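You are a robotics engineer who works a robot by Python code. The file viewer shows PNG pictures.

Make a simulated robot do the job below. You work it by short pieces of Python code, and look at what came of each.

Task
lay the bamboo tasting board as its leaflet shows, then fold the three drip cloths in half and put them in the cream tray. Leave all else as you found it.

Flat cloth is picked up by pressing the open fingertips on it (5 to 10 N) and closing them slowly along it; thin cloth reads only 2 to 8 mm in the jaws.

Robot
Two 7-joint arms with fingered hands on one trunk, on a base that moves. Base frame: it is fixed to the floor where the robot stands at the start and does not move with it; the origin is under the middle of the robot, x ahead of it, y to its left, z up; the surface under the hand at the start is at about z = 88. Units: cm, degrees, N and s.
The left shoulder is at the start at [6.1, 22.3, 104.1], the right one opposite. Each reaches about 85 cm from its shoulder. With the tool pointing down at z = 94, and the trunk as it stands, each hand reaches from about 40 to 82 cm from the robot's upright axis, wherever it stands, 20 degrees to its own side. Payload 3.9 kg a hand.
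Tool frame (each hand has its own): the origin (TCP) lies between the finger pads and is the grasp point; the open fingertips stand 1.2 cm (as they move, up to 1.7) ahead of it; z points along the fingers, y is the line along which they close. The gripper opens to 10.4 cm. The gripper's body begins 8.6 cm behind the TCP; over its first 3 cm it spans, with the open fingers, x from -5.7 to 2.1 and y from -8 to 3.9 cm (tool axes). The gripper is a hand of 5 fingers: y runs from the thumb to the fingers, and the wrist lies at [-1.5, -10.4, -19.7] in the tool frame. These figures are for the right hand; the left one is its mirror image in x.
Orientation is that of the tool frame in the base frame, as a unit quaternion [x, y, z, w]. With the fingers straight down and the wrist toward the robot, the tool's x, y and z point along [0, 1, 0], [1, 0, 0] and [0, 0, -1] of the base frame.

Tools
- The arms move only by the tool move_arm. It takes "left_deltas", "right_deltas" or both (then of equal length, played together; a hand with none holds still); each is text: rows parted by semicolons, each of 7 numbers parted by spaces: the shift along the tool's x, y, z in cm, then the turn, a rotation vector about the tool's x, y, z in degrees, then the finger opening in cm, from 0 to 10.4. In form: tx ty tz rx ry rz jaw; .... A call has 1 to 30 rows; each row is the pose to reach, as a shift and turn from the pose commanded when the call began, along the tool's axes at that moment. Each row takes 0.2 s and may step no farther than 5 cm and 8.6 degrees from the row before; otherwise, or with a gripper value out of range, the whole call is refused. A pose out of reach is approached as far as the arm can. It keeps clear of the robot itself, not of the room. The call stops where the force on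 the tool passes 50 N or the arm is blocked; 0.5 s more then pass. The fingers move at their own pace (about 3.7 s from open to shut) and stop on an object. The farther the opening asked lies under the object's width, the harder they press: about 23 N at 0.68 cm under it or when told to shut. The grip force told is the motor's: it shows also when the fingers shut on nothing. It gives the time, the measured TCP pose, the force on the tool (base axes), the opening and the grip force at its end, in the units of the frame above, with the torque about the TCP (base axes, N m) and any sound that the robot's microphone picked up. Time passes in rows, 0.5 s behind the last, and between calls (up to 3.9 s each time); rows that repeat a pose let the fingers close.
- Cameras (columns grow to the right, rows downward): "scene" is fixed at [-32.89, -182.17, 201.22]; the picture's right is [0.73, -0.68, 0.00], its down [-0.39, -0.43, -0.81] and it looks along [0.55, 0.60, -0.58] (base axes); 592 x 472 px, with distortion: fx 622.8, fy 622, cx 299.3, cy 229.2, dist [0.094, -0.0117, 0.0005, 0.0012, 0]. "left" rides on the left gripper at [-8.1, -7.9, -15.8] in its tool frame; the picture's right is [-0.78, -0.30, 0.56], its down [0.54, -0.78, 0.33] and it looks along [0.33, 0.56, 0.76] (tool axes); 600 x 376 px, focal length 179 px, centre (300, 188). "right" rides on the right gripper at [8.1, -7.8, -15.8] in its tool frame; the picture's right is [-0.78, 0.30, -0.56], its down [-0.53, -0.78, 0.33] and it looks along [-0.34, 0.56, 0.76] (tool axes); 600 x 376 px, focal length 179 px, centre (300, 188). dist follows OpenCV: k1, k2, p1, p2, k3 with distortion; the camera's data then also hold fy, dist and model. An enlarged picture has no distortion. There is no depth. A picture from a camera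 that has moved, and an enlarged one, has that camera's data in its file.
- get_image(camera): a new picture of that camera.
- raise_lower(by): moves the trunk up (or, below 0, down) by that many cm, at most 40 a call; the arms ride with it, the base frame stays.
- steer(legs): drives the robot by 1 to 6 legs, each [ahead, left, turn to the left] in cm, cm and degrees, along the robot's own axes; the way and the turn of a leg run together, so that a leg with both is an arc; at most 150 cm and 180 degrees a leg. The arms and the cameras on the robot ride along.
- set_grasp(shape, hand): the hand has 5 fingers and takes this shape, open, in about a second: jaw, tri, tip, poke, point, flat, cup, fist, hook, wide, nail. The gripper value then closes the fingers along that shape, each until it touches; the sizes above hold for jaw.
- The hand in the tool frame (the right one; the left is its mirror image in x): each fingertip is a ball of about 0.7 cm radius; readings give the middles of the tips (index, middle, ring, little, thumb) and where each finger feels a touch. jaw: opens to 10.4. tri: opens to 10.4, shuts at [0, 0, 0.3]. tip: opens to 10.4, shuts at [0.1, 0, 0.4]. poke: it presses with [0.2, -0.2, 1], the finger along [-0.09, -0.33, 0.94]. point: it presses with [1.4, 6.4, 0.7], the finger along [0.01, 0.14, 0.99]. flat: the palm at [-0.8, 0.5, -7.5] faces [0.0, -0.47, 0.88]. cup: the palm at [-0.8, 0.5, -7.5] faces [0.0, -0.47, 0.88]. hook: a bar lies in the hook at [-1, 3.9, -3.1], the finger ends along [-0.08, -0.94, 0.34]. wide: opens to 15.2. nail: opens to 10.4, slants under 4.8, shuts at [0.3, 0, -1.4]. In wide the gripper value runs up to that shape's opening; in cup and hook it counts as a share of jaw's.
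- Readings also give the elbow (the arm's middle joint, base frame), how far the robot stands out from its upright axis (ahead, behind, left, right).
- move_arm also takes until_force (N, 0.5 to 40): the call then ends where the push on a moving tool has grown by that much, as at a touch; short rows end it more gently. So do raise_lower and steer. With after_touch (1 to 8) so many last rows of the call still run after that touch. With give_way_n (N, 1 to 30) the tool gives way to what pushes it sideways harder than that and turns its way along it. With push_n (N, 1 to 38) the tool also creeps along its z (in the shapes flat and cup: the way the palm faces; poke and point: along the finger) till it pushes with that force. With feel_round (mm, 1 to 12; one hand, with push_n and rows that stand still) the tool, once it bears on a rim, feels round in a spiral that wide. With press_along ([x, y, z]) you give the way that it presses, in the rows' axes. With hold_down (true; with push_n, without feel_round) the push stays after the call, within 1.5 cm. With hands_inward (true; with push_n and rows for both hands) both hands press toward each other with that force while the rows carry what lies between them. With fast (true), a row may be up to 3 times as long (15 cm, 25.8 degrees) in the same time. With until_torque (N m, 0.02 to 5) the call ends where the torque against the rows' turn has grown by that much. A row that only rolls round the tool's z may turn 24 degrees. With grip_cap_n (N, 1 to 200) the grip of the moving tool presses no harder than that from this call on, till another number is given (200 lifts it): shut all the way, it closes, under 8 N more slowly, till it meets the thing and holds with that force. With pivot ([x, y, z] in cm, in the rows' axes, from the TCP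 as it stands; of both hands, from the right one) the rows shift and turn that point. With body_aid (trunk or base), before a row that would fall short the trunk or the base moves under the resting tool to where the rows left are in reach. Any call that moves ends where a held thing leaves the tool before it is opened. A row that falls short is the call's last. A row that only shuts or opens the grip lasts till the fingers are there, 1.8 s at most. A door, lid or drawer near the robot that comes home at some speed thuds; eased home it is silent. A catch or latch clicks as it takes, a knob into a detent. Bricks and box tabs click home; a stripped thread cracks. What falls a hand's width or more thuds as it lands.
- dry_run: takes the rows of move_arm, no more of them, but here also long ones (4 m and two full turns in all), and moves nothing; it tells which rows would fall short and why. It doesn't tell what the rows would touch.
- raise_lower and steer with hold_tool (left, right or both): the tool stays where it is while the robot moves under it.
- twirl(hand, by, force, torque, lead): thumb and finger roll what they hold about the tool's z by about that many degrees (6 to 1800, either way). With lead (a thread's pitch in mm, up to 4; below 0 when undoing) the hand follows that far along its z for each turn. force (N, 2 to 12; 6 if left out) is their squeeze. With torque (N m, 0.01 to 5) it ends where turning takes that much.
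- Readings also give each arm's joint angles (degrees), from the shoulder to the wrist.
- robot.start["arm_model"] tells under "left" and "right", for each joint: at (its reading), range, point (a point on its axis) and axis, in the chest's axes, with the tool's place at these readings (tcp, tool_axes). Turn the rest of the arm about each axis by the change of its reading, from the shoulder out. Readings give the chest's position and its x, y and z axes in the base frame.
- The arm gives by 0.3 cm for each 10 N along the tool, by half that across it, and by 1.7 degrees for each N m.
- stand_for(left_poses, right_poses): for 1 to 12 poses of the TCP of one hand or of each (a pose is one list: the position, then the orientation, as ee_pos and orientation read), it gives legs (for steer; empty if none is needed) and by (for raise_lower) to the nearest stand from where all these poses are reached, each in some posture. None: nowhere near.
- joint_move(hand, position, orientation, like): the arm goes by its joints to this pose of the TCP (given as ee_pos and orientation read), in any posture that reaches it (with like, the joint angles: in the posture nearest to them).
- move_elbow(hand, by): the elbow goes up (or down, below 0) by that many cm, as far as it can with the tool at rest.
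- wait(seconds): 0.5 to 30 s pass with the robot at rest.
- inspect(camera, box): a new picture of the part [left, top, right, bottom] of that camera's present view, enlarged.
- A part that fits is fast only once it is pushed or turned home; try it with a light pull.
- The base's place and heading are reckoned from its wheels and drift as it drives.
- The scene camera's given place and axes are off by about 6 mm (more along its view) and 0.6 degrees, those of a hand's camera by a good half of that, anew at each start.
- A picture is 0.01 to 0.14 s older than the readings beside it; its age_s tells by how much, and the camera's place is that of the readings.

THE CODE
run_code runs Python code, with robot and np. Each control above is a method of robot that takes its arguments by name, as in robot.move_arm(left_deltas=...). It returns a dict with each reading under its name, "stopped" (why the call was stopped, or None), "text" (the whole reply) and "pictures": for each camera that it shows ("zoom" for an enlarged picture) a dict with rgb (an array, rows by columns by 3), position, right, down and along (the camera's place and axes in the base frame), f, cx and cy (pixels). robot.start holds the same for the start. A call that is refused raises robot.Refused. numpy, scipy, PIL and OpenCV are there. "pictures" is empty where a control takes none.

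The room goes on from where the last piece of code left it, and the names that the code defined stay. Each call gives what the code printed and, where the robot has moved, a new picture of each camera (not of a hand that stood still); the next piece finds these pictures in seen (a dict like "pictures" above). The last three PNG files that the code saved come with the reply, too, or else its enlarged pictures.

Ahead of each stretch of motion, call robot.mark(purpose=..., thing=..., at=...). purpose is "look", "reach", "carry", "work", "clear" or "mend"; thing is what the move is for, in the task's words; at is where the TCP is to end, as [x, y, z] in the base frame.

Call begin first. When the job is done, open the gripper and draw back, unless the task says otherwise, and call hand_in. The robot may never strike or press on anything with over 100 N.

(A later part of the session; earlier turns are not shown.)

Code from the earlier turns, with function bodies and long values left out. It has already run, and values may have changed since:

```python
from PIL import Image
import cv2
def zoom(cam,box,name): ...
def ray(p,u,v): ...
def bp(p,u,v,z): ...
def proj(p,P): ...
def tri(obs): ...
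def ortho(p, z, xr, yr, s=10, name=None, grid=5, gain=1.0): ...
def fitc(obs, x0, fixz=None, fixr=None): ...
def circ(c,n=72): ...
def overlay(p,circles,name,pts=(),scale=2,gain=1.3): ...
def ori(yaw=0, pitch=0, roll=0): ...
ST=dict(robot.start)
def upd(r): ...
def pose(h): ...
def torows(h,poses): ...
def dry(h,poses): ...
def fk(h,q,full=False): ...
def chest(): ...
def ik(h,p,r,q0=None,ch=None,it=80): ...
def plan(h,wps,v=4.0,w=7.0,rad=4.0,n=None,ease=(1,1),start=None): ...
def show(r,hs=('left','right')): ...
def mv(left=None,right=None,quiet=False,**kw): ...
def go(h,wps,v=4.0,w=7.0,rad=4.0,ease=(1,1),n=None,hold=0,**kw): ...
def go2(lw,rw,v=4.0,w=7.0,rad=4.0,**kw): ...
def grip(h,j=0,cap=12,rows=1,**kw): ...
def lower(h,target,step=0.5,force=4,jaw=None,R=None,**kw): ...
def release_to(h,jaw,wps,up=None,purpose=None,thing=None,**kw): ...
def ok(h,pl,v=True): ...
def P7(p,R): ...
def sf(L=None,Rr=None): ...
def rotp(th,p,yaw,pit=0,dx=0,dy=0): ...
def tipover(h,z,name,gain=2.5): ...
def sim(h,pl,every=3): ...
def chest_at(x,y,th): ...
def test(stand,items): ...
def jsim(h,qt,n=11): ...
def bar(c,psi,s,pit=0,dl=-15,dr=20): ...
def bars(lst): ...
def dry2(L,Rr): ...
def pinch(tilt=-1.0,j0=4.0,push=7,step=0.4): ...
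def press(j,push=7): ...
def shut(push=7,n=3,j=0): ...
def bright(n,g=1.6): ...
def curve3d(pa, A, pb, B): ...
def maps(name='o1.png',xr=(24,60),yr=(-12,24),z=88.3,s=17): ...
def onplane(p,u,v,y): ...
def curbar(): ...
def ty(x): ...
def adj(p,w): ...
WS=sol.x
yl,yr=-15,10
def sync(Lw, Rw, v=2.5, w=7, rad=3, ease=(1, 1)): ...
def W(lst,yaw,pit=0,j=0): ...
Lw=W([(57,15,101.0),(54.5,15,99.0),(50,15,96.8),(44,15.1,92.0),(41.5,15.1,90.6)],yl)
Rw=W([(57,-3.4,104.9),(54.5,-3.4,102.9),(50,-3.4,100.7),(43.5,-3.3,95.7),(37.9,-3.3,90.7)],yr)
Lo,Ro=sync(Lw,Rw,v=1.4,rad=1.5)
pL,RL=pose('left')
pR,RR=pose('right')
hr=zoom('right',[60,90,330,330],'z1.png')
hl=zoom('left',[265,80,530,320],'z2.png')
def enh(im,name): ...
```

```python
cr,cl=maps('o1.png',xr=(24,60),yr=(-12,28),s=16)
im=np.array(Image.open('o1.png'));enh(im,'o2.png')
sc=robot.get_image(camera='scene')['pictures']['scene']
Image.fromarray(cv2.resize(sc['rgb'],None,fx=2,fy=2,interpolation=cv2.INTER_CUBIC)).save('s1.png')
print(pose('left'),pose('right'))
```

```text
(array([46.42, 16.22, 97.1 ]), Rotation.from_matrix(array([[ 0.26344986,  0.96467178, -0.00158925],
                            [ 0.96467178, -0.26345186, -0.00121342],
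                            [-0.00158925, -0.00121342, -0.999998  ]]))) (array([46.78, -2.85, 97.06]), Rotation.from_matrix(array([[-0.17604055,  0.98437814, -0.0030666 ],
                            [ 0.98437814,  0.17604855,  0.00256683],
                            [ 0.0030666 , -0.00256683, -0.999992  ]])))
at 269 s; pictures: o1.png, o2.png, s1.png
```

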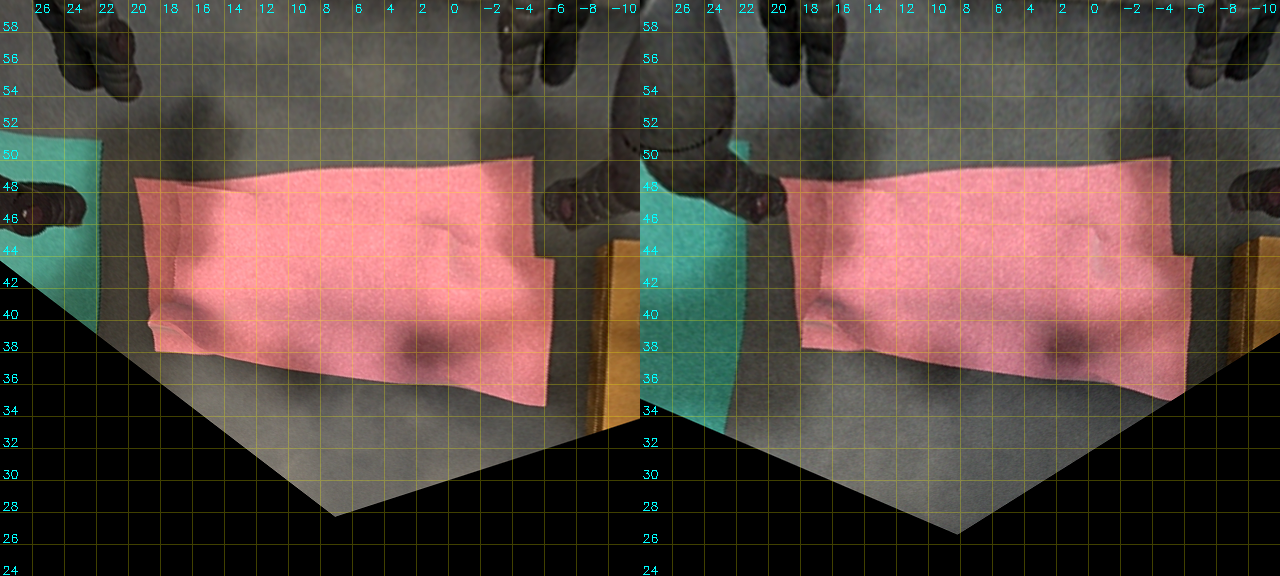

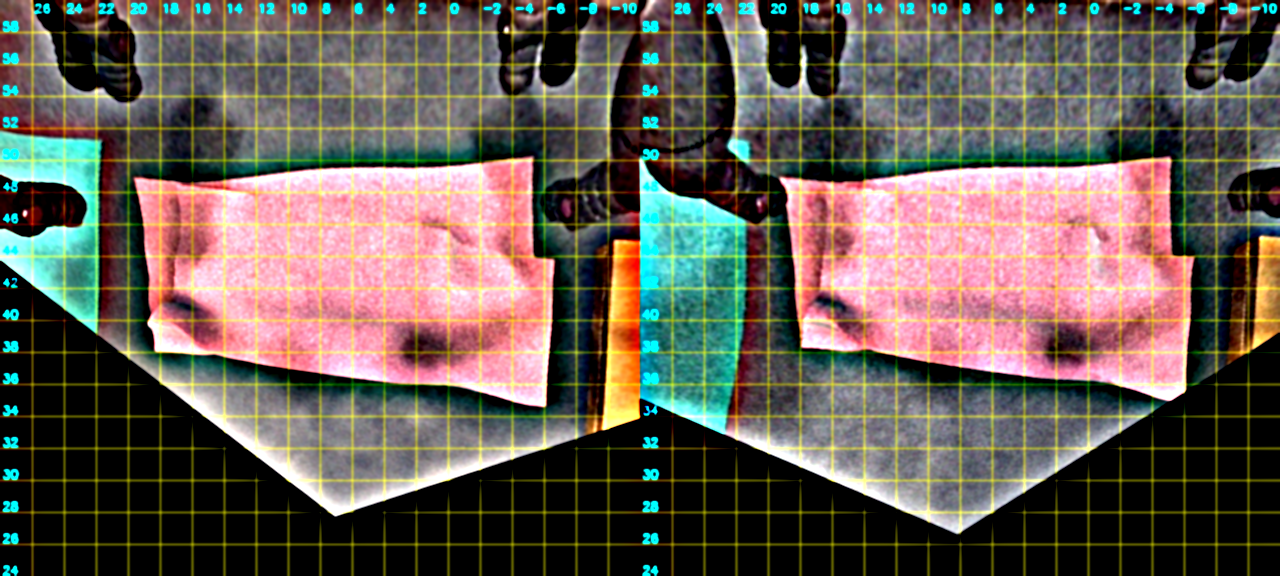

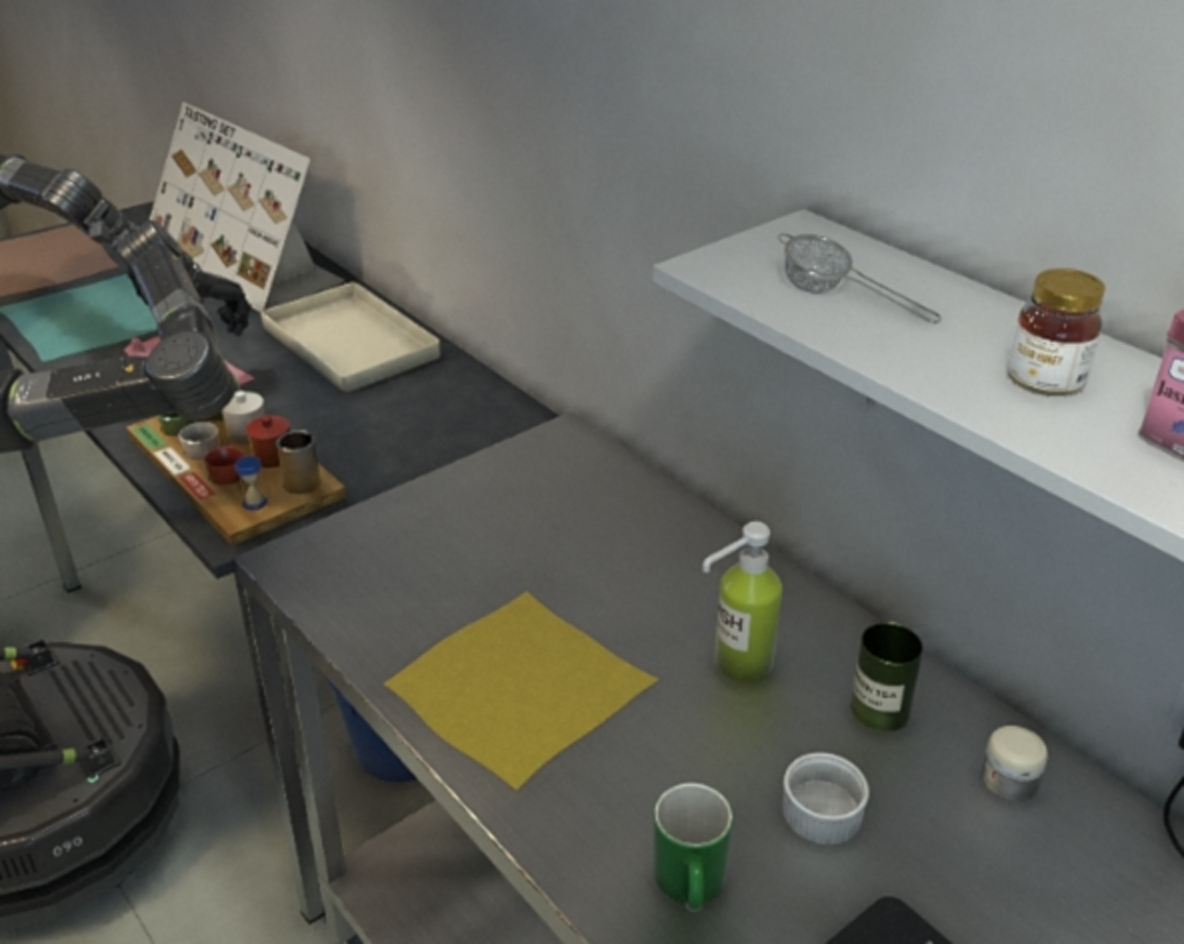

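```python
print(ST['left_fingertips'],ST['right_fingertips'])
print({k:v for k,v in ST.items() if 'joint' in k or 'elbow' in k})
a=ortho(cr,88.4,(40,53),(12,24),45,None,grid=1,gain=1.3);b=ortho(cl,88.4,(40,53),(12,24),45,None,grid=1,gain=1.5)
enh(np.hstack([a,b]),'o1.png')
a=ortho(cr,88.4,(40,53),(-8,4),45,None,grid=1,gain=1.3);b=ortho(cl,88.4,(40,53),(-8,4),45,None,grid=1,gain=1.5)
enh(np.hstack([a,b]),'o2.png')
```

```text
[[-0.91, 2.74, 0.33], [0.75, 2.65, 0.41], [2.47, -0.73, -5.46], [3.62, -0.77, -6.23], [0.04, -2.81, 0.23]] [[0.94, 2.68, 0.41], [-0.89, 2.7, 0.43], [-2.51, -0.76, -5.47], [-3.68, -0.73, -6.27], [0.05, -2.69, 0.38]]
{'left_joint angles': [117.5, 42.8, -83.0, 122.4, 75.9, -86.1, 70.1], 'left_elbow': [33.1, 50.1, 111.7], 'right_joint angles': [114.8, 39.4, -81.4, 117.3, 75.0, -84.0, 64.1], 'right_elbow': [27.3, -34.4, 110.9], "left joints allow a turn about the tool's z of": [210.0, -140.0], "right joints allow a turn about the tool's z of": [150.0, -200.0]}
at 269 s; pictures: o1.png, o2.png
```

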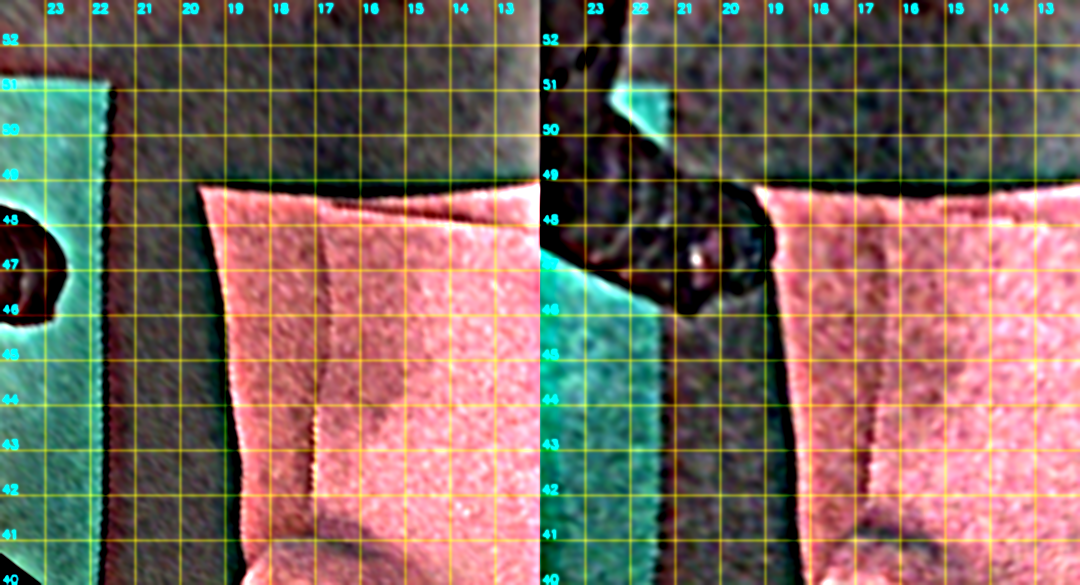

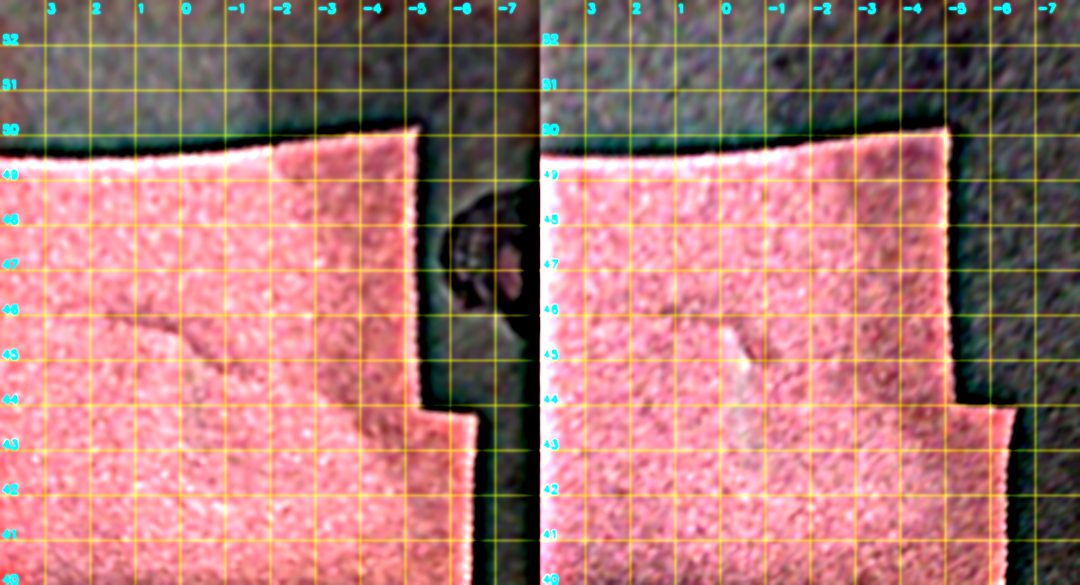

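```python
L,Rr=sync([((47.2,18.4,92),ori(8),4),((47.2,18.4,90.0),ori(8),4)],[((48.4,-3.6,92),ori(12),4),((48.4,-3.6,90.0),ori(12),4)],v=2.5)
if dry2(L,Rr):
    robot.mark(purpose='mend',thing='pink drip cloth',at=[47.2,18.4,89.2])
    r=mv(L,Rr)
    cr,cl=maps('o1.png',xr=(38,56),yr=(-9,24),s=19)
```

```text
every row is in reach
stopped: None t 271.2
left [47.19, 18.39, 89.96] ypr [7.9 0.1 0.2] F [-0.1, -0.5, -0.1] T [0.08, -0.04, 0.05] w 3.99 g 0.0 q [112.6, 39.9, -91.5, 125.5, 64.4, -94.9, 96.6]
right [48.44, -3.68, 89.98] ypr [11.7 -0.  -0.3] F [-0.4, 0.3, 0.2] T [-0.05, -0.05, -0.03] w 3.93 g 0.0 q [107.5, 41.4, -87.0, 118.2, 65.5, -76.6, 63.4]
   left joints allow a turn about the tool's z of [240.0, -110.0]
   right joints allow a turn about the tool's z of [150.0, -210.0]
at 271 s; pictures: scene, right, left, o1.png
```

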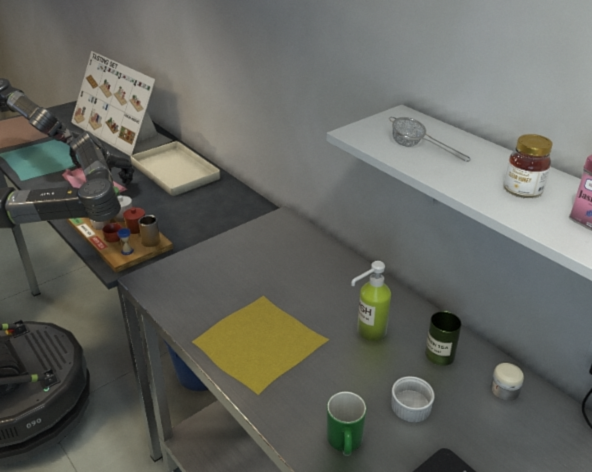

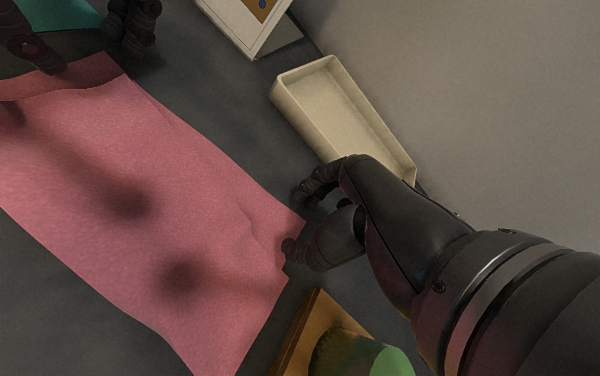

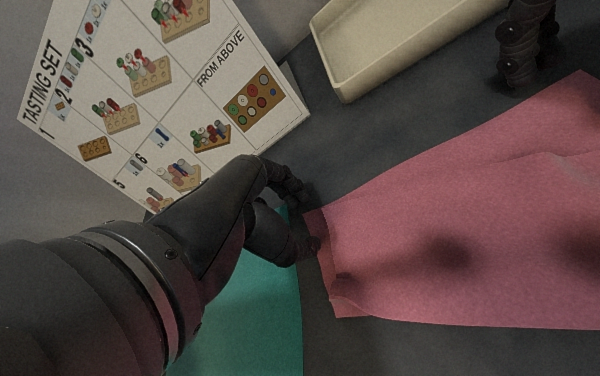

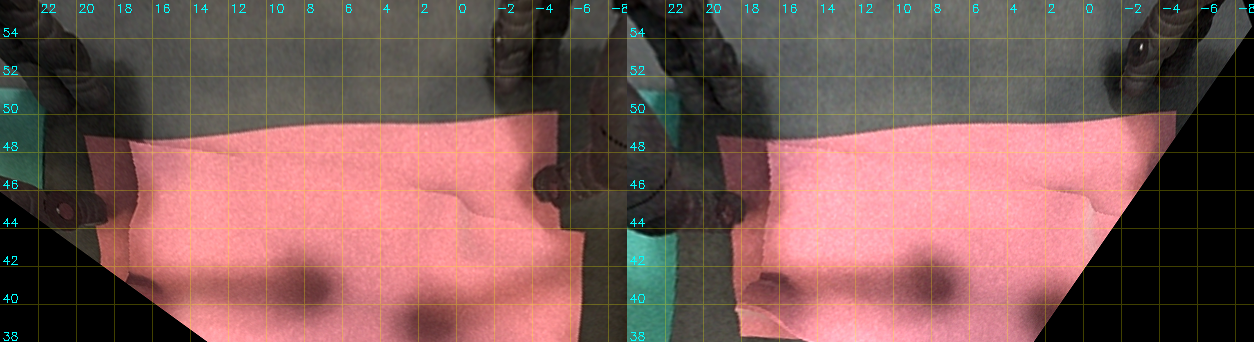

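```python
def tips(h):
    p,R=pose(h);return p+R.apply(np.array(ST[h+'_fingertips']))
print(tips('left').round(2),tips('right').round(2))
def zmark(cam,P,half,name,marks=(),gain=1.8):
    c=robot.get_image(camera=cam)['pictures'][cam];u=proj(c,np.array(P,float))
    b=[int(u[0]-half),int(u[1]-half*.75),int(u[0]+half),int(u[1]+half*.75)]
    b=[max(0,b[0]),max(0,b[1]),min(c['rgb'].shape[1],b[2]),min(c['rgb'].shape[0],b[3])]
    z=robot.inspect(camera=cam,box=b)['pictures']['zoom']
    im=np.clip(255*(z['rgb']/255.)**(1/gain),0,255).astype(np.uint8).copy()
    for m in marks:
        q=proj(z,np.array(m,float));cv2.drawMarker(im,(int(q[0]),int(q[1])),(0,255,0),cv2.MARKER_CROSS,9,1)
    if name:Image.fromarray(im).save(name)
    return z,im
tl=tips('left');tr=tips('right')
mk=lambda t:[t[0],t[1],t[4]]+[[a[0],a[1],88.4] for a in (t[0],t[1],t[4])]
z1,_=zmark('left',[47,18,89],50,'z1.png',mk(tl))
z2,_=zmark('right',[47,18,89],60,'z2.png',mk(tl))
z3,_=zmark('right',[48,-3.6,89],50,'z3.png',mk(tr))
```

```text
[[50.03 17.86 89.63]
 [49.71 19.5  89.56]
 [46.12 20.71 95.43]
 [45.92 21.84 96.2 ]
 [44.4  18.05 89.73]] [[50.87 -2.22 89.56]
 [51.26 -4.01 89.55]
 [48.2  -6.26 95.46]
 [48.47 -7.4  96.27]
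 [45.8  -4.18 89.6 ]]
at 271 s; pictures: z1.png, z2.png, z3.png
```

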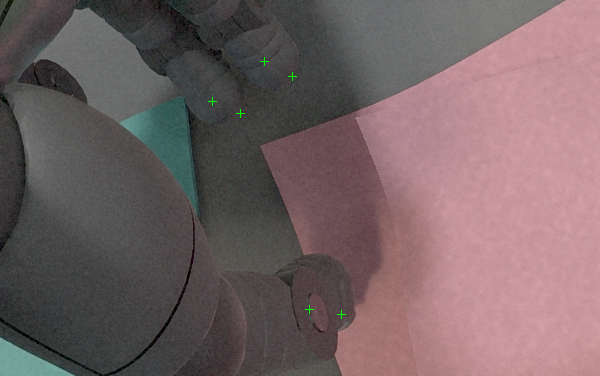

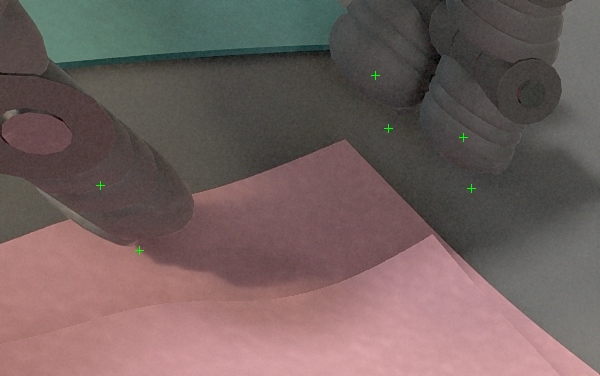

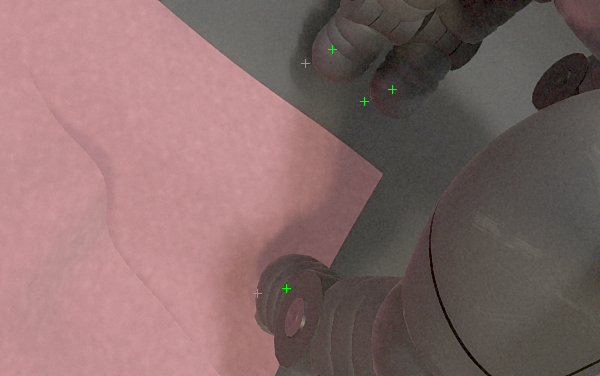

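```python
rl='; '.join(['-0.15 0 0.3 0 0 0 4']+['-0.15 0 0.5 0 0 0 4']*3);rr='; '.join(['0.1 0 0.3 0 0 0 4']+['0.1 0 0.5 0 0 0 4']*3)
r=upd(robot.move_arm(left_deltas=rl,right_deltas=rr,push_n=7));show(r)
r=shut(7,3)
z1,_=zmark('left',[47,18,89],60,'z1.png')
z2,_=zmark('right',[47,18,89],60,'z2.png')
z3,_=zmark('right',[48,-3.6,89],60,'z3.png')
```

```text
stopped: None t 272.4
left [47.28, 18.25, 89.21] ypr [7.9 0.1 0.1] F [-0.2, -0.2, 9.6] T [0.01, 0.21, 0.02] w 4.06 g 0.0 q [111.3, 39.7, -92.0, 125.1, 62.9, -94.3, 96.9]
right [48.45, -3.48, 89.21] ypr [11.7 -0.1 -0.2] F [-0.1, 0.1, 11.4] T [-0.09, 0.33, -0.01] w 3.99 g 0.1 q [106.4, 41.0, -87.4, 117.9, 64.4, -76.1, 63.6]
   left_mean force [0.34, -0.11, 9.0]
   left_touch [[-1.34, 2.83, 1.13], [1.36, 2.6, 1.25], None, None, [-0.33, -3.12, 1.2]]
   right_mean force [-0.22, -0.02, 9.02]
   left joints allow a turn about the tool's z of [250.0, -110.0]
   right joints allow a turn about the tool's z of [150.0, -210.0]
stopped: stopped in row 1 (left hand): the force on the tool passed its limit at 67 N (the readings are from after the stop); the commanded pose is now the measured one t 275.1
left [47.27, 18.16, 89.19] ypr [7.9 0.1 0.2] F [-0.7, -2.6, 0.5] T [0.06, -0.03, 0.06] w 0.0 g 23.0 q [111.5, 39.4, -91.9, 125.4, 63.1, -94.7, 97.1]
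right [48.6, -3.37, 89.48] ypr [11.7  0.1 -0.2] F [2.4, 3.2, 4.5] T [0.01, 0.01, -0.02] w 0.0 g 23.1 q [106.7, 41.0, -87.1, 118.2, 64.3, -76.3, 63.8]
   left joints allow a turn about the tool's z of [250.0, -90.0]
   right joints allow a turn about the tool's z of [150.0, -210.0]
   stops so far 1, the hardest at 67 N
   stopped in row 1 (left hand) the force on the tool passed its limit at 67 N (the readings are from after the stop); the commanded pose is now the measured one
[[-1.0, 0.03, 0.36], [1.06, -0.92, -0.12], [2.53, -0.75, -6.17], [3.6, -0.77, -6.8], [-0.14, -0.99, 0.11]] [[0.73, -0.34, 0.29], [-0.92, -0.13, 0.29], [-2.48, -0.7, -5.96], [-3.6, -0.75, -6.72], [0.11, -0.95, -0.06]]
at 276 s; hardest force stop 67 N; pictures: scene, right, left, z1.png, z2.png, z3.png
```

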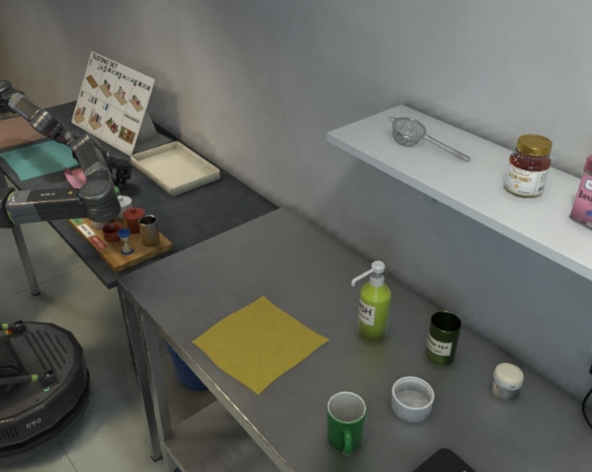

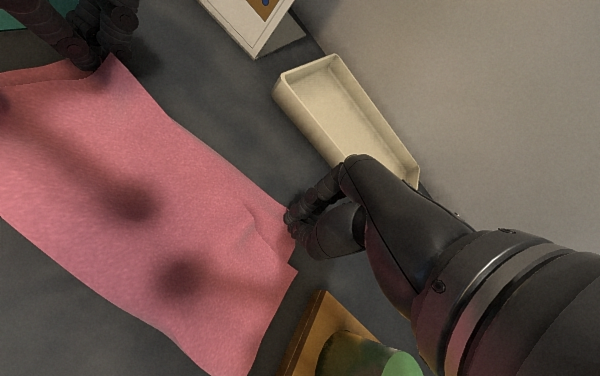

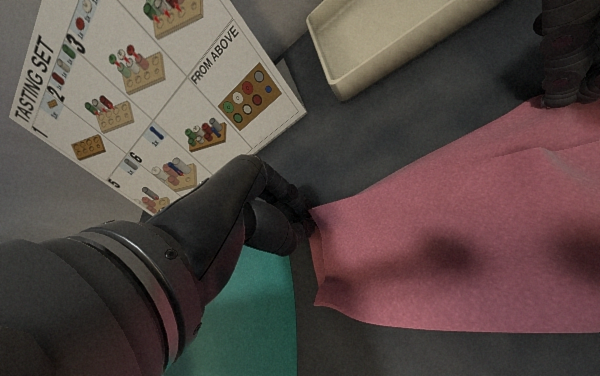

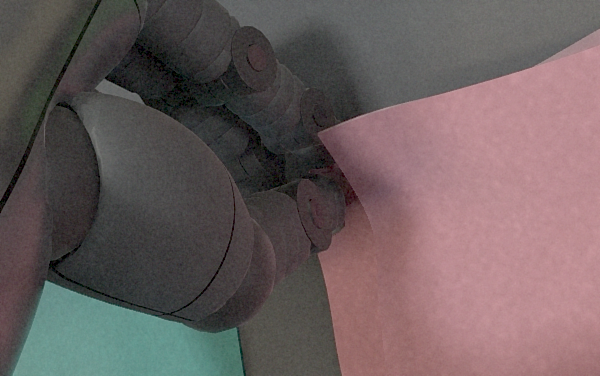

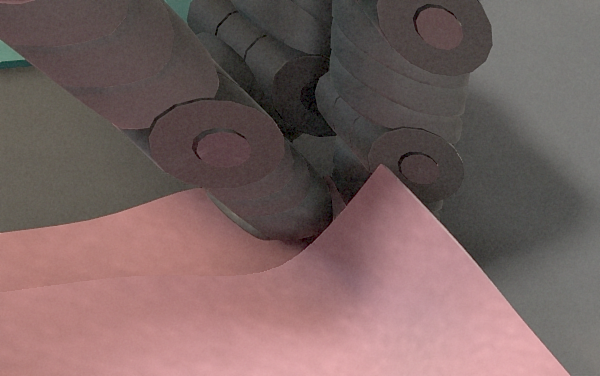

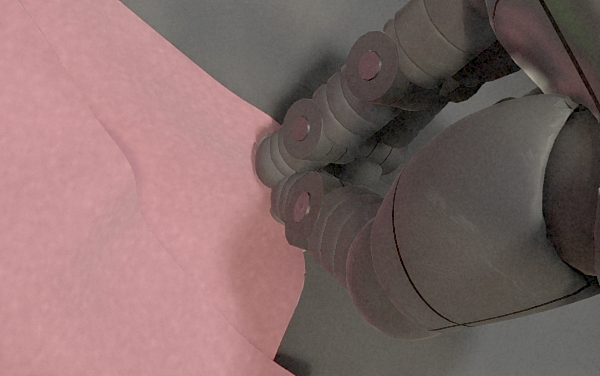

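```python
pL,RL=pose('left');pR,RR=pose('right')
L,Rr=sync([(pL+[-0.5,-0.2,4],RL,0)],[(pR+[-0.5,0.2,3.7],RR,0)],v=1.2)
r=mv(L,Rr)
z1,_=zmark('left',pose('left')[0],80,'z1.png')
z2,_=zmark('right',pose('left')[0],80,'z2.png')
z3,_=zmark('right',pose('right')[0],80,'z3.png')
```

```text
stopped: None t 278.8
left [46.78, 18.0, 93.15] ypr [7.9 0.1 0.2] F [-0.4, -1.0, -1.1] T [0.06, -0.14, 0.05] w 0.0 g 22.9 q [115.1, 38.9, -87.8, 124.4, 68.9, -97.8, 95.2]
right [48.02, -3.27, 92.94] ypr [11.8 -0.  -0.3] F [-0.2, 0.7, -0.1] T [-0.03, -0.01, -0.01] w 0.0 g 23.4 q [109.9, 40.5, -84.1, 117.7, 69.3, -79.7, 62.6]
   left joints allow a turn about the tool's z of [240.0, -120.0]
   right joints allow a turn about the tool's z of [150.0, -200.0]
   stops so far 1, the hardest at 67 N
at 279 s; pictures: scene, right, left, z1.png, z2.png, z3.png
```

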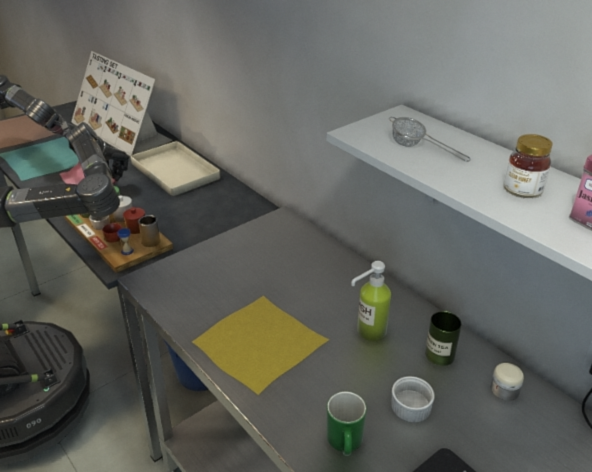

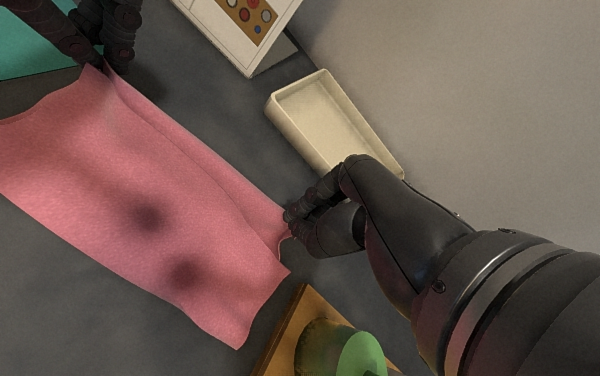

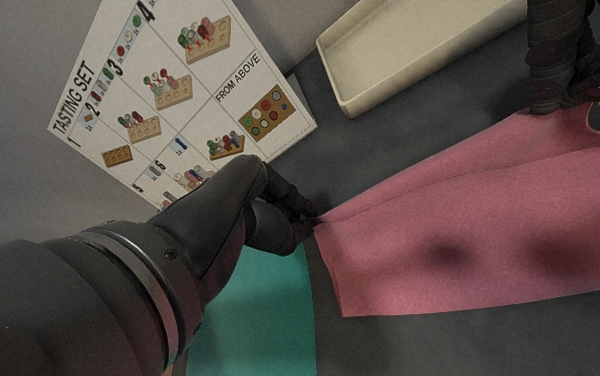

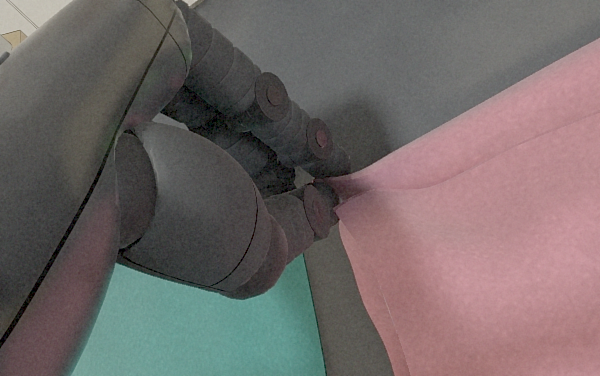

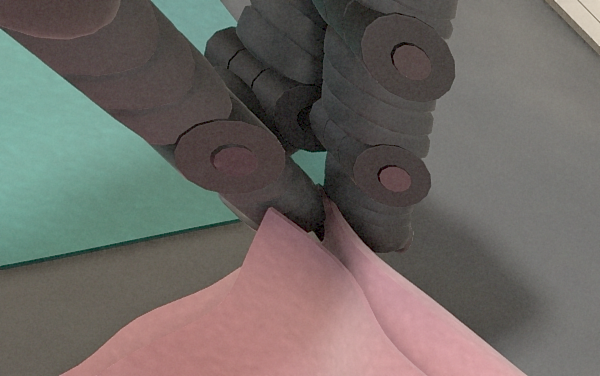

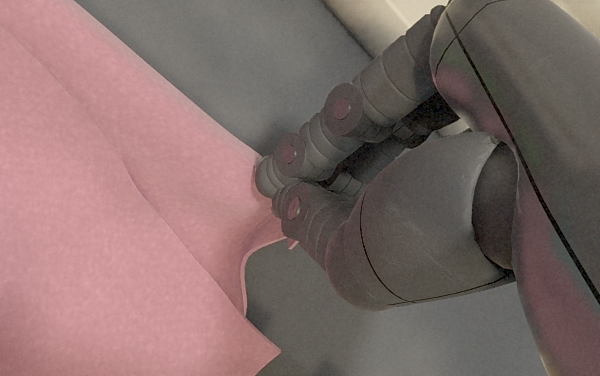

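```python
print(curbar())
Lw,Rw=bars([((48.5,7.2,112),1,10.8,0,0,3,10),((58,-1,117),-2,10.8,6,0,0,10),((72,ty(72),117),-3.2,10.8,14,0,0,10)])
L,Rr=sync(Lw,Rw,v=2.6,rad=7);print(len(L))
if dry2(L,Rr):
    for h,pl in(('left',L),('right',Rr)):
        try: print(sim(h,pl))
        except Exception as e: print(e)
```

```text
(array([47.4  ,  7.365, 93.045]), np.float64(3.3364570884431437), np.float64(10.653574517503504), np.float64(4.528628663603891), np.float64(8.431271122469225))
20
every row is in reach
0 [47. 18. 94.] [116.  39. -87. 124.  70. -98.  94.] 0.0 elbow [ 35.  48. 111.] wrist [ 36.  18. 114.]
3 [ 47.  18. 101.] [ 123.   37.  -82.  117.   78. -101.   86.] 0.0 elbow [ 34.  48. 115.] wrist [ 37.  18. 121.]
6 [ 48.  18. 109.] [ 129.   34.  -78.  105.   83. -104.   77.] 0.0 elbow [ 33.  46. 118.] wrist [ 38.  18. 129.]
9 [ 53.  14. 114.] [ 132.   26.  -78.   89.   81. -102.   67.] 0.0 elbow [ 34.  42. 120.] wrist [ 41.  16. 133.]
12 [ 59.  10. 116.] [132.  16. -79.  72.  76. -95.  56.] 0.0 elbow [ 35.  37. 121.] wrist [ 46.  12. 135.]
15 [ 66.   7. 117.] [130.   6. -81.  52.  71. -86.  47.] 0.0 elbow [ 36.  31. 120.] wrist [ 52.   9. 135.]
18 [ 72.   5. 117.] [129. -11. -81.  16.  70. -73.  29.] 0.0 elbow [ 34.  21. 119.] wrist [ 57.   7. 134.]
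19 [ 73.   5. 117.] [129. -15. -81.   7.  71. -71.  25.] 0.2 elbow [ 33.  19. 119.] wrist [ 58.   7. 133.]
None
0 [48. -3. 94.] [111.  41. -84. 117.  70. -80.  62.] 0.0 elbow [ 28. -35. 109.] wrist [ 38.  -7. 113.]
3 [ 48.  -3. 101.] [118.  39. -79. 111.  79. -85.  57.] 0.0 elbow [ 27. -34. 112.] wrist [ 38.  -7. 121.]
6 [ 49.  -4. 109.] [125.  35. -75. 101.  86. -91.  51.] 0.0 elbow [ 27. -32. 116.] wrist [ 39.  -7. 128.]
9 [ 53.  -7. 114.] [128.  34. -74.  88.  86. -92.  41.] 0.0 elbow [ 27. -32. 118.] wrist [ 42. -10. 133.]
12 [ 58. -11. 116.] [128.  33. -75.  75.  82. -88.  31.] 0.0 elbow [ 27. -31. 118.] wrist [ 46. -14. 135.]
15 [ 65. -14. 117.] [126.  28. -76.  59.  79. -81.  20.] 0.0 elbow [ 29. -29. 118.] wrist [ 51. -17. 135.]
18 [ 71. -16. 117.] [125.  19. -76.  38.  78. -72.   7.] 0.0 elbow [ 31. -24. 118.] wrist [ 56. -19. 134.]
19 [ 71. -17. 117.] [125.  18. -76.  36.  78. -72.   6.] 0.0 elbow [ 31. -24. 118.] wrist [ 57. -19. 134.]
None
at 279 s; pictures: scene
```

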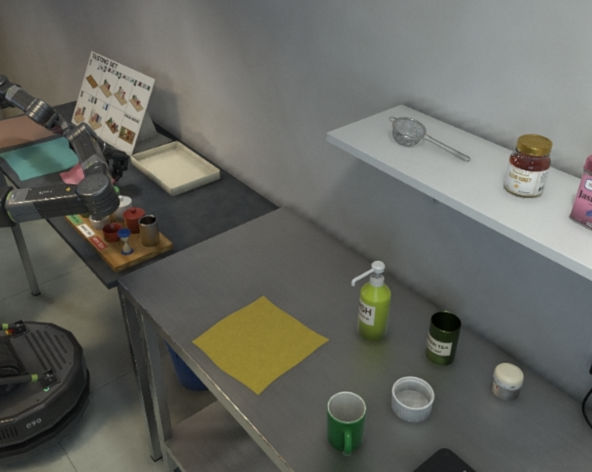

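```python
Lw,Rw=bars([((48.5,7.2,112),1,10.8,2,0,3,10),((58,-1,117),-2,10.8,12,0,0,10),((73,ty(73),116.5),-3.2,10.8,24,0,0,10)])
L,Rr=sync(Lw,Rw,v=2.4,rad=7);print(len(L))
if dry2(L,Rr):
    robot.mark(purpose='carry',thing='pink drip cloth',at=list(Lw[-1][0]))
    r=mv(L,Rr)
    zs=zoom('scene',[115,75,245,205],'z1.png')
```

```text
22
every row is in reach
stopped: None t 283.7
left [73.52, 4.75, 116.63] ypr [-3.1 24.  -0. ] F [-0.4, -3.4, -1.0] T [0.04, -0.1, 0.15] w 0.0 g 22.8 q [126.4, 0.5, -84.3, 41.5, 60.4, -68.8, 46.3]
right [72.34, -16.87, 116.45] ypr [ 7.9 23.7 -4.4] F [-0.2, 2.6, 0.2] T [0.02, 0.01, 0.02] w 0.0 g 22.6 q [122.0, 26.8, -76.2, 53.8, 71.4, -62.6, 16.1]
   left joints allow a turn about the tool's z of [50.0, -30.0]
   right joints allow a turn about the tool's z of [70.0, -30.0]
   stops so far 1, the hardest at 67 N
z1.png (476, 592, 3) {'position': array([ -32.89, -182.17,  201.22]), 'right': array([ 0.7349, -0.6782,  0.    ]), 'down': array([-0.3934, -0.4263, -0.8146]), 'along': array([ 0.5524,  0.5986, -0.5801]), 'f': 2290.8, 'cx': 731.9, 'cy': 564.6, 'age_s': 0.046}
at 284 s; pictures: scene, right, left, z1.png
```

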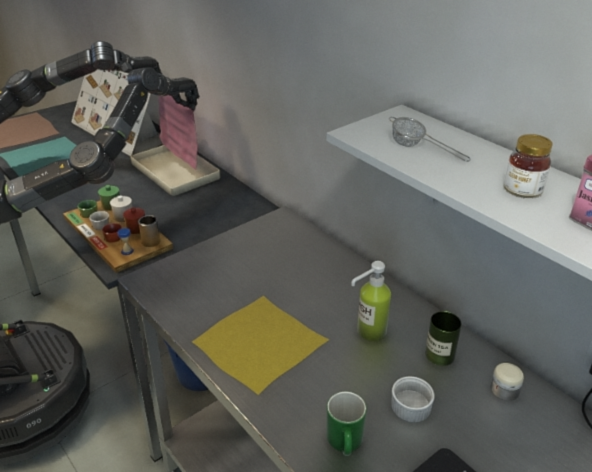

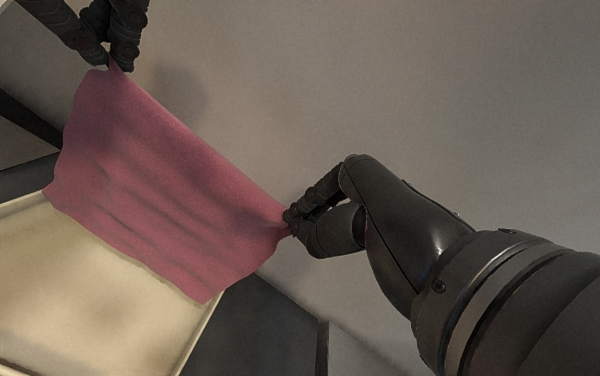

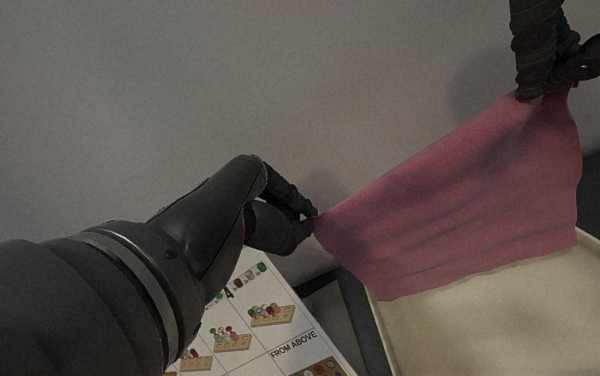

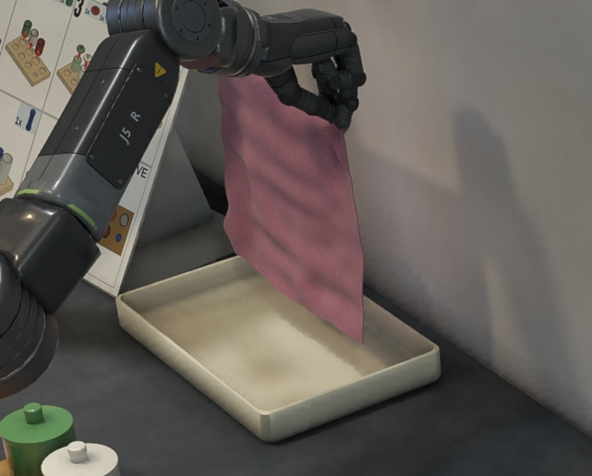

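```python
zr=zoom('right',[20,130,280,340],'z2.png');zl=zoom('left',[340,160,600,340],'z3.png')
for n,z in(('z2.png',zr),('z3.png',zl)):
    Image.fromarray(np.clip(255*(z['rgb']/255.)**(1/1.6),0,255).astype(np.uint8)).save(n)
```

```text
z2.png (376, 600, 3) {'position': array([ 57.88,  -9.46, 127.24]), 'right': array([ 0.1221, -0.7208,  0.6822]), 'down': array([-0.5141, -0.634 , -0.5778]), 'along': array([ 0.8491, -0.2802, -0.448 ]), 'f': 321.0, 'cx': 537.1, 'cy': 103.8, 'age_s': 0.034}
z3.png (376, 600, 3) {'position': array([ 59.56,  -2.69, 127.97]), 'right': array([-0.085 , -0.7724, -0.6295]), 'down': array([-0.545 ,  0.5649, -0.6196]), 'along': array([ 0.8341,  0.2904, -0.4689]), 'f': 374.5, 'cx': -26.7, 'cy': 58.5, 'age_s': 0.043}
at 285 s; pictures: z2.png, z3.png
```

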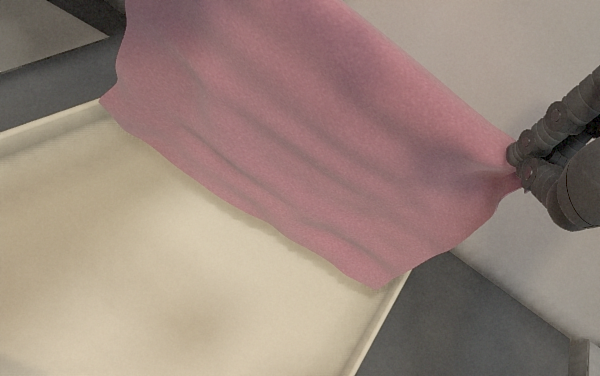

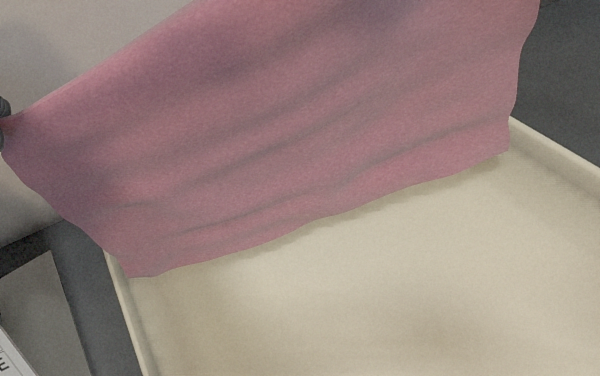

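```python
za=adj(zs,WS)
print('right corner',tri([(za,363,343),(zr,377,289),(zl,508,151)]))
print('left corner',tri([(za,237,254),(zr,99,101),(zl,128,277)]))
print('right corner 2',tri([(za,363,343),(zr,377,289)]))
print('left corner 2',tri([(za,237,254),(zr,99,101)]))
print(ty(76),ty(70),ty(64))
# lower edge on the plane x=74
for u,v in[(99,101),(130,133),(170,163),(220,195),(270,224),(320,255),(377,289)]:
    o,d=ray(zr,u,v);print((o+d*(74-o[0])/d[0]).round(1))
```

```text
right corner (array([ 72.42239933, -17.92025646,  93.46403498]), [array([ 4.3, -2.8]), array([-3.,  2.]), array([4.8, 3.5])])
left corner (array([74.72752808,  7.66246429, 92.73170768]), [array([ 5.2, -4.4]), array([3.2, 8.2]), array([-4.6,  7.4])])
right corner 2 (array([ 72.28095638, -17.94611576,  93.46446808]), [array([ 3.2, -2.2]), array([-3.6,  3.6])])
left corner 2 (array([75.21398813,  8.94623241, 91.73774192]), [array([ 3.5, -1.5]), array([-7.7,  1.9])])
-6.0916 -5.755599999999999 -5.4196
[74.   7.2 95. ]
[74.   4.9 93.2]
[74.   1.7 92.2]
[74.  -2.5 91.6]
[74.  -7.1 91.5]
[ 74.  -12.3  90.9]
[ 74.  -18.9  90.5]
at 285 s; pictures: none, as the robot has not moved
```

```python
dy=-0.5
Lw,Rw=bars([((76.2,ty(76.2)+dy,112.6),-3.0,10.75,26,0,0,10),((76.0,ty(76)+dy,111.2),-3.0,10.75,26,0,0,10),((71.3,ty(71.3)+dy,109.2),-3.0,10.75,22,0,0,10),((62.3,ty(62.3)+dy,99.8),-3.0,10.75,12,0,0,10)])
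L,Rr=sync(Lw,Rw,v=1.2,rad=1.5);print(len(L))
if dry2(L,Rr):
    robot.mark(purpose='work',thing='pink drip cloth',at=list(Lw[-1][0]))
    r=mv(L,Rr)
    zs=zoom('scene',[115,105,235,205],'z1.png')
```

```text
23
every row is in reach
stopped: None t 290.9
left [62.91, 5.03, 99.68] ypr [-2.9 11.9 -0.1] F [-0.2, -2.0, -0.2] T [0.12, -0.02, 0.14] w 0.0 g 23.5 q [117.4, 15.8, -90.5, 84.3, 59.4, -79.7, 73.2]
right [61.8, -16.35, 99.81] ypr [ 6.9 11.9 -2. ] F [0.0, 1.0, 0.1] T [0.0, 0.01, 0.0] w 0.0 g 23.0 q [109.8, 46.3, -79.8, 93.1, 66.8, -67.9, 37.9]
   left joints allow a turn about the tool's z of [110.0, -80.0]
   right joints allow a turn about the tool's z of [140.0, -100.0]
   stops so far 1, the hardest at 67 N
z1.png (476, 592, 3) {'position': array([ -32.89, -182.17,  201.22]), 'right': array([ 0.7349, -0.6782,  0.    ]), 'down': array([-0.3934, -0.4263, -0.8146]), 'along': array([ 0.5524,  0.5986, -0.5801]), 'f': 2972.8, 'cx': 885.5, 'cy': 591.0, 'age_s': 0.033}
at 291 s; pictures: scene, right, left, z1.png
```

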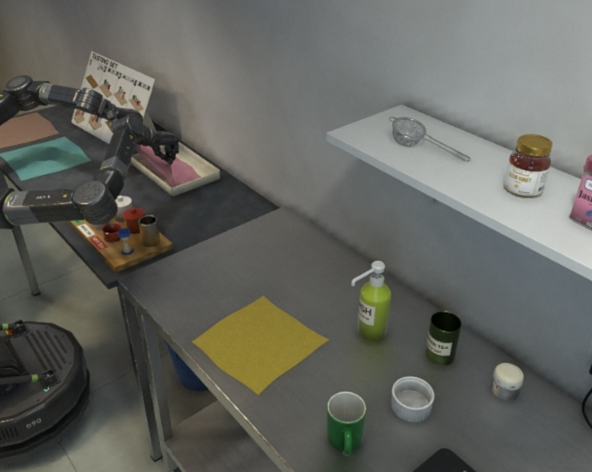

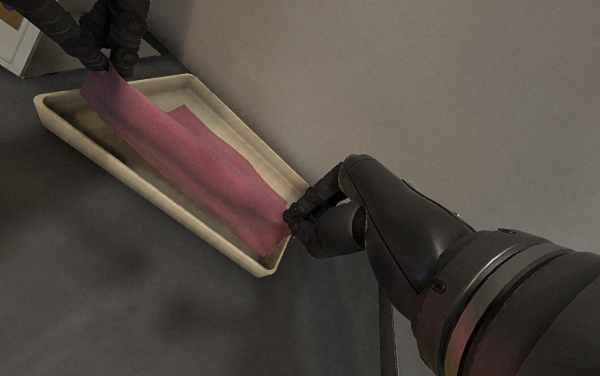

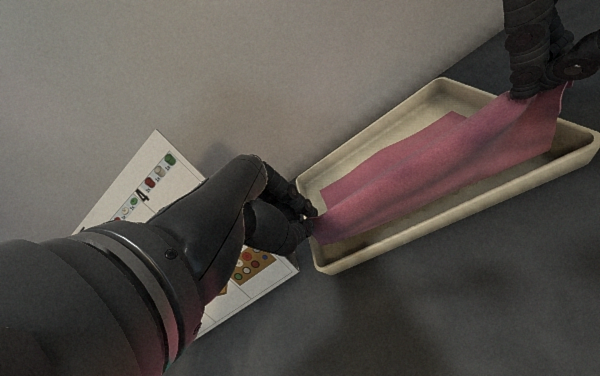

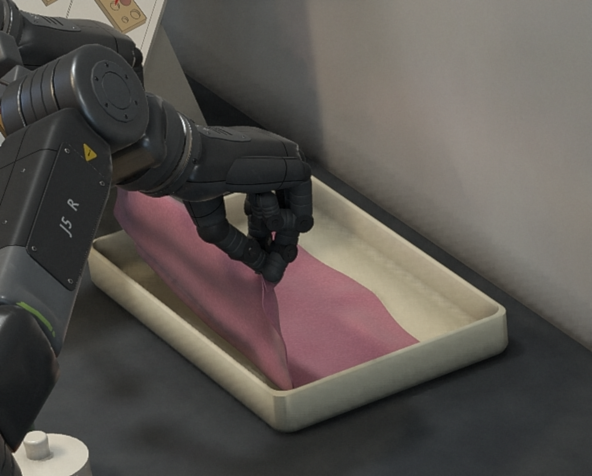

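```python
cr,cl=maps('o1.png',xr=(56,82),yr=(-23,11),z=88.95,s=18)
ortho(adj(zs,WS),88.95,(56,82),(-23,11),18,'o2.png',grid=2,gain=1.2);
```

```text
at 291 s; pictures: o1.png, o2.png
```

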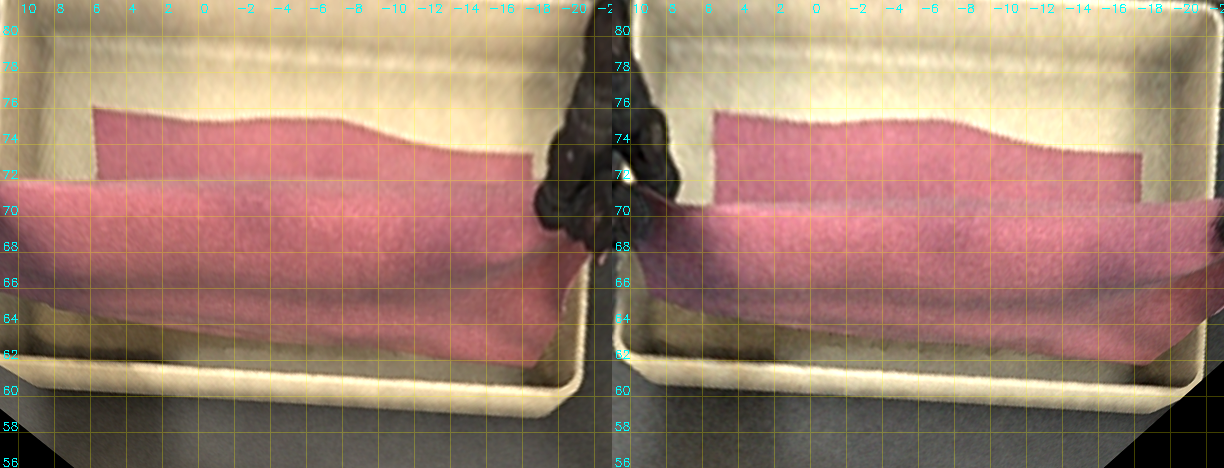

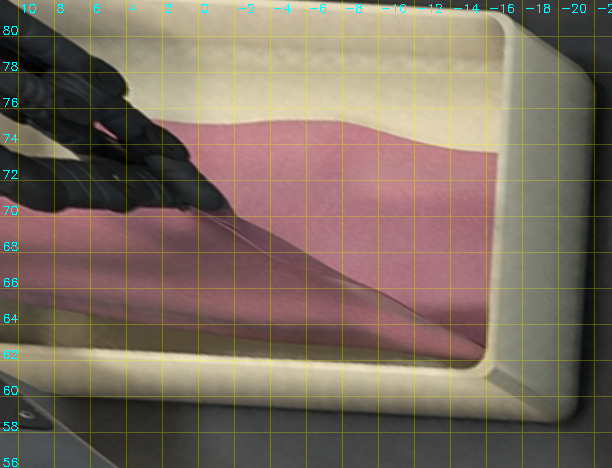

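```python
Lw,Rw=bars([((69.3,-6.0,93.6),-5.5,10.75,12,0,0,10),((72.4,-6.2,91.3),-6.3,10.75,13,0,0,10)])
L,Rr=sync(Lw,Rw,v=1.2,rad=2);print(len(L))
if dry2(L,Rr):
    r=mv(L,Rr)
    zs=zoom('scene',[115,105,235,205],'z1.png')
    cr,cl=maps('o1.png',xr=(56,82),yr=(-23,11),z=89.1,s=18)
```

```text
14
every row is in reach
stopped: None t 294.1
left [73.57, 4.5, 91.38] ypr [-6.6 12.9  0. ] F [-0.3, -2.4, -0.4] T [0.1, -0.03, 0.13] w 0.0 g 23.1 q [106.8, 8.1, -93.2, 58.1, 55.5, -60.3, 59.0]
right [71.22, -16.88, 91.26] ypr [ 4.1 12.5 -2. ] F [-0.1, 1.6, 0.3] T [0.0, 0.0, 0.0] w 0.0 g 22.8 q [101.6, 35.1, -83.5, 71.4, 61.1, -54.7, 34.3]
   left joints allow a turn about the tool's z of [60.0, -50.0]
   right joints allow a turn about the tool's z of [90.0, -60.0]
   stops so far 1, the hardest at 67 N
z1.png (476, 592, 3) {'position': array([ -32.89, -182.17,  201.22]), 'right': array([ 0.7349, -0.6782,  0.    ]), 'down': array([-0.3934, -0.4263, -0.8146]), 'along': array([ 0.5524,  0.5986, -0.5801]), 'f': 2972.8, 'cx': 885.5, 'cy': 591.0, 'age_s': 0.032}
at 294 s; pictures: scene, right, left, z1.png, o1.png
```

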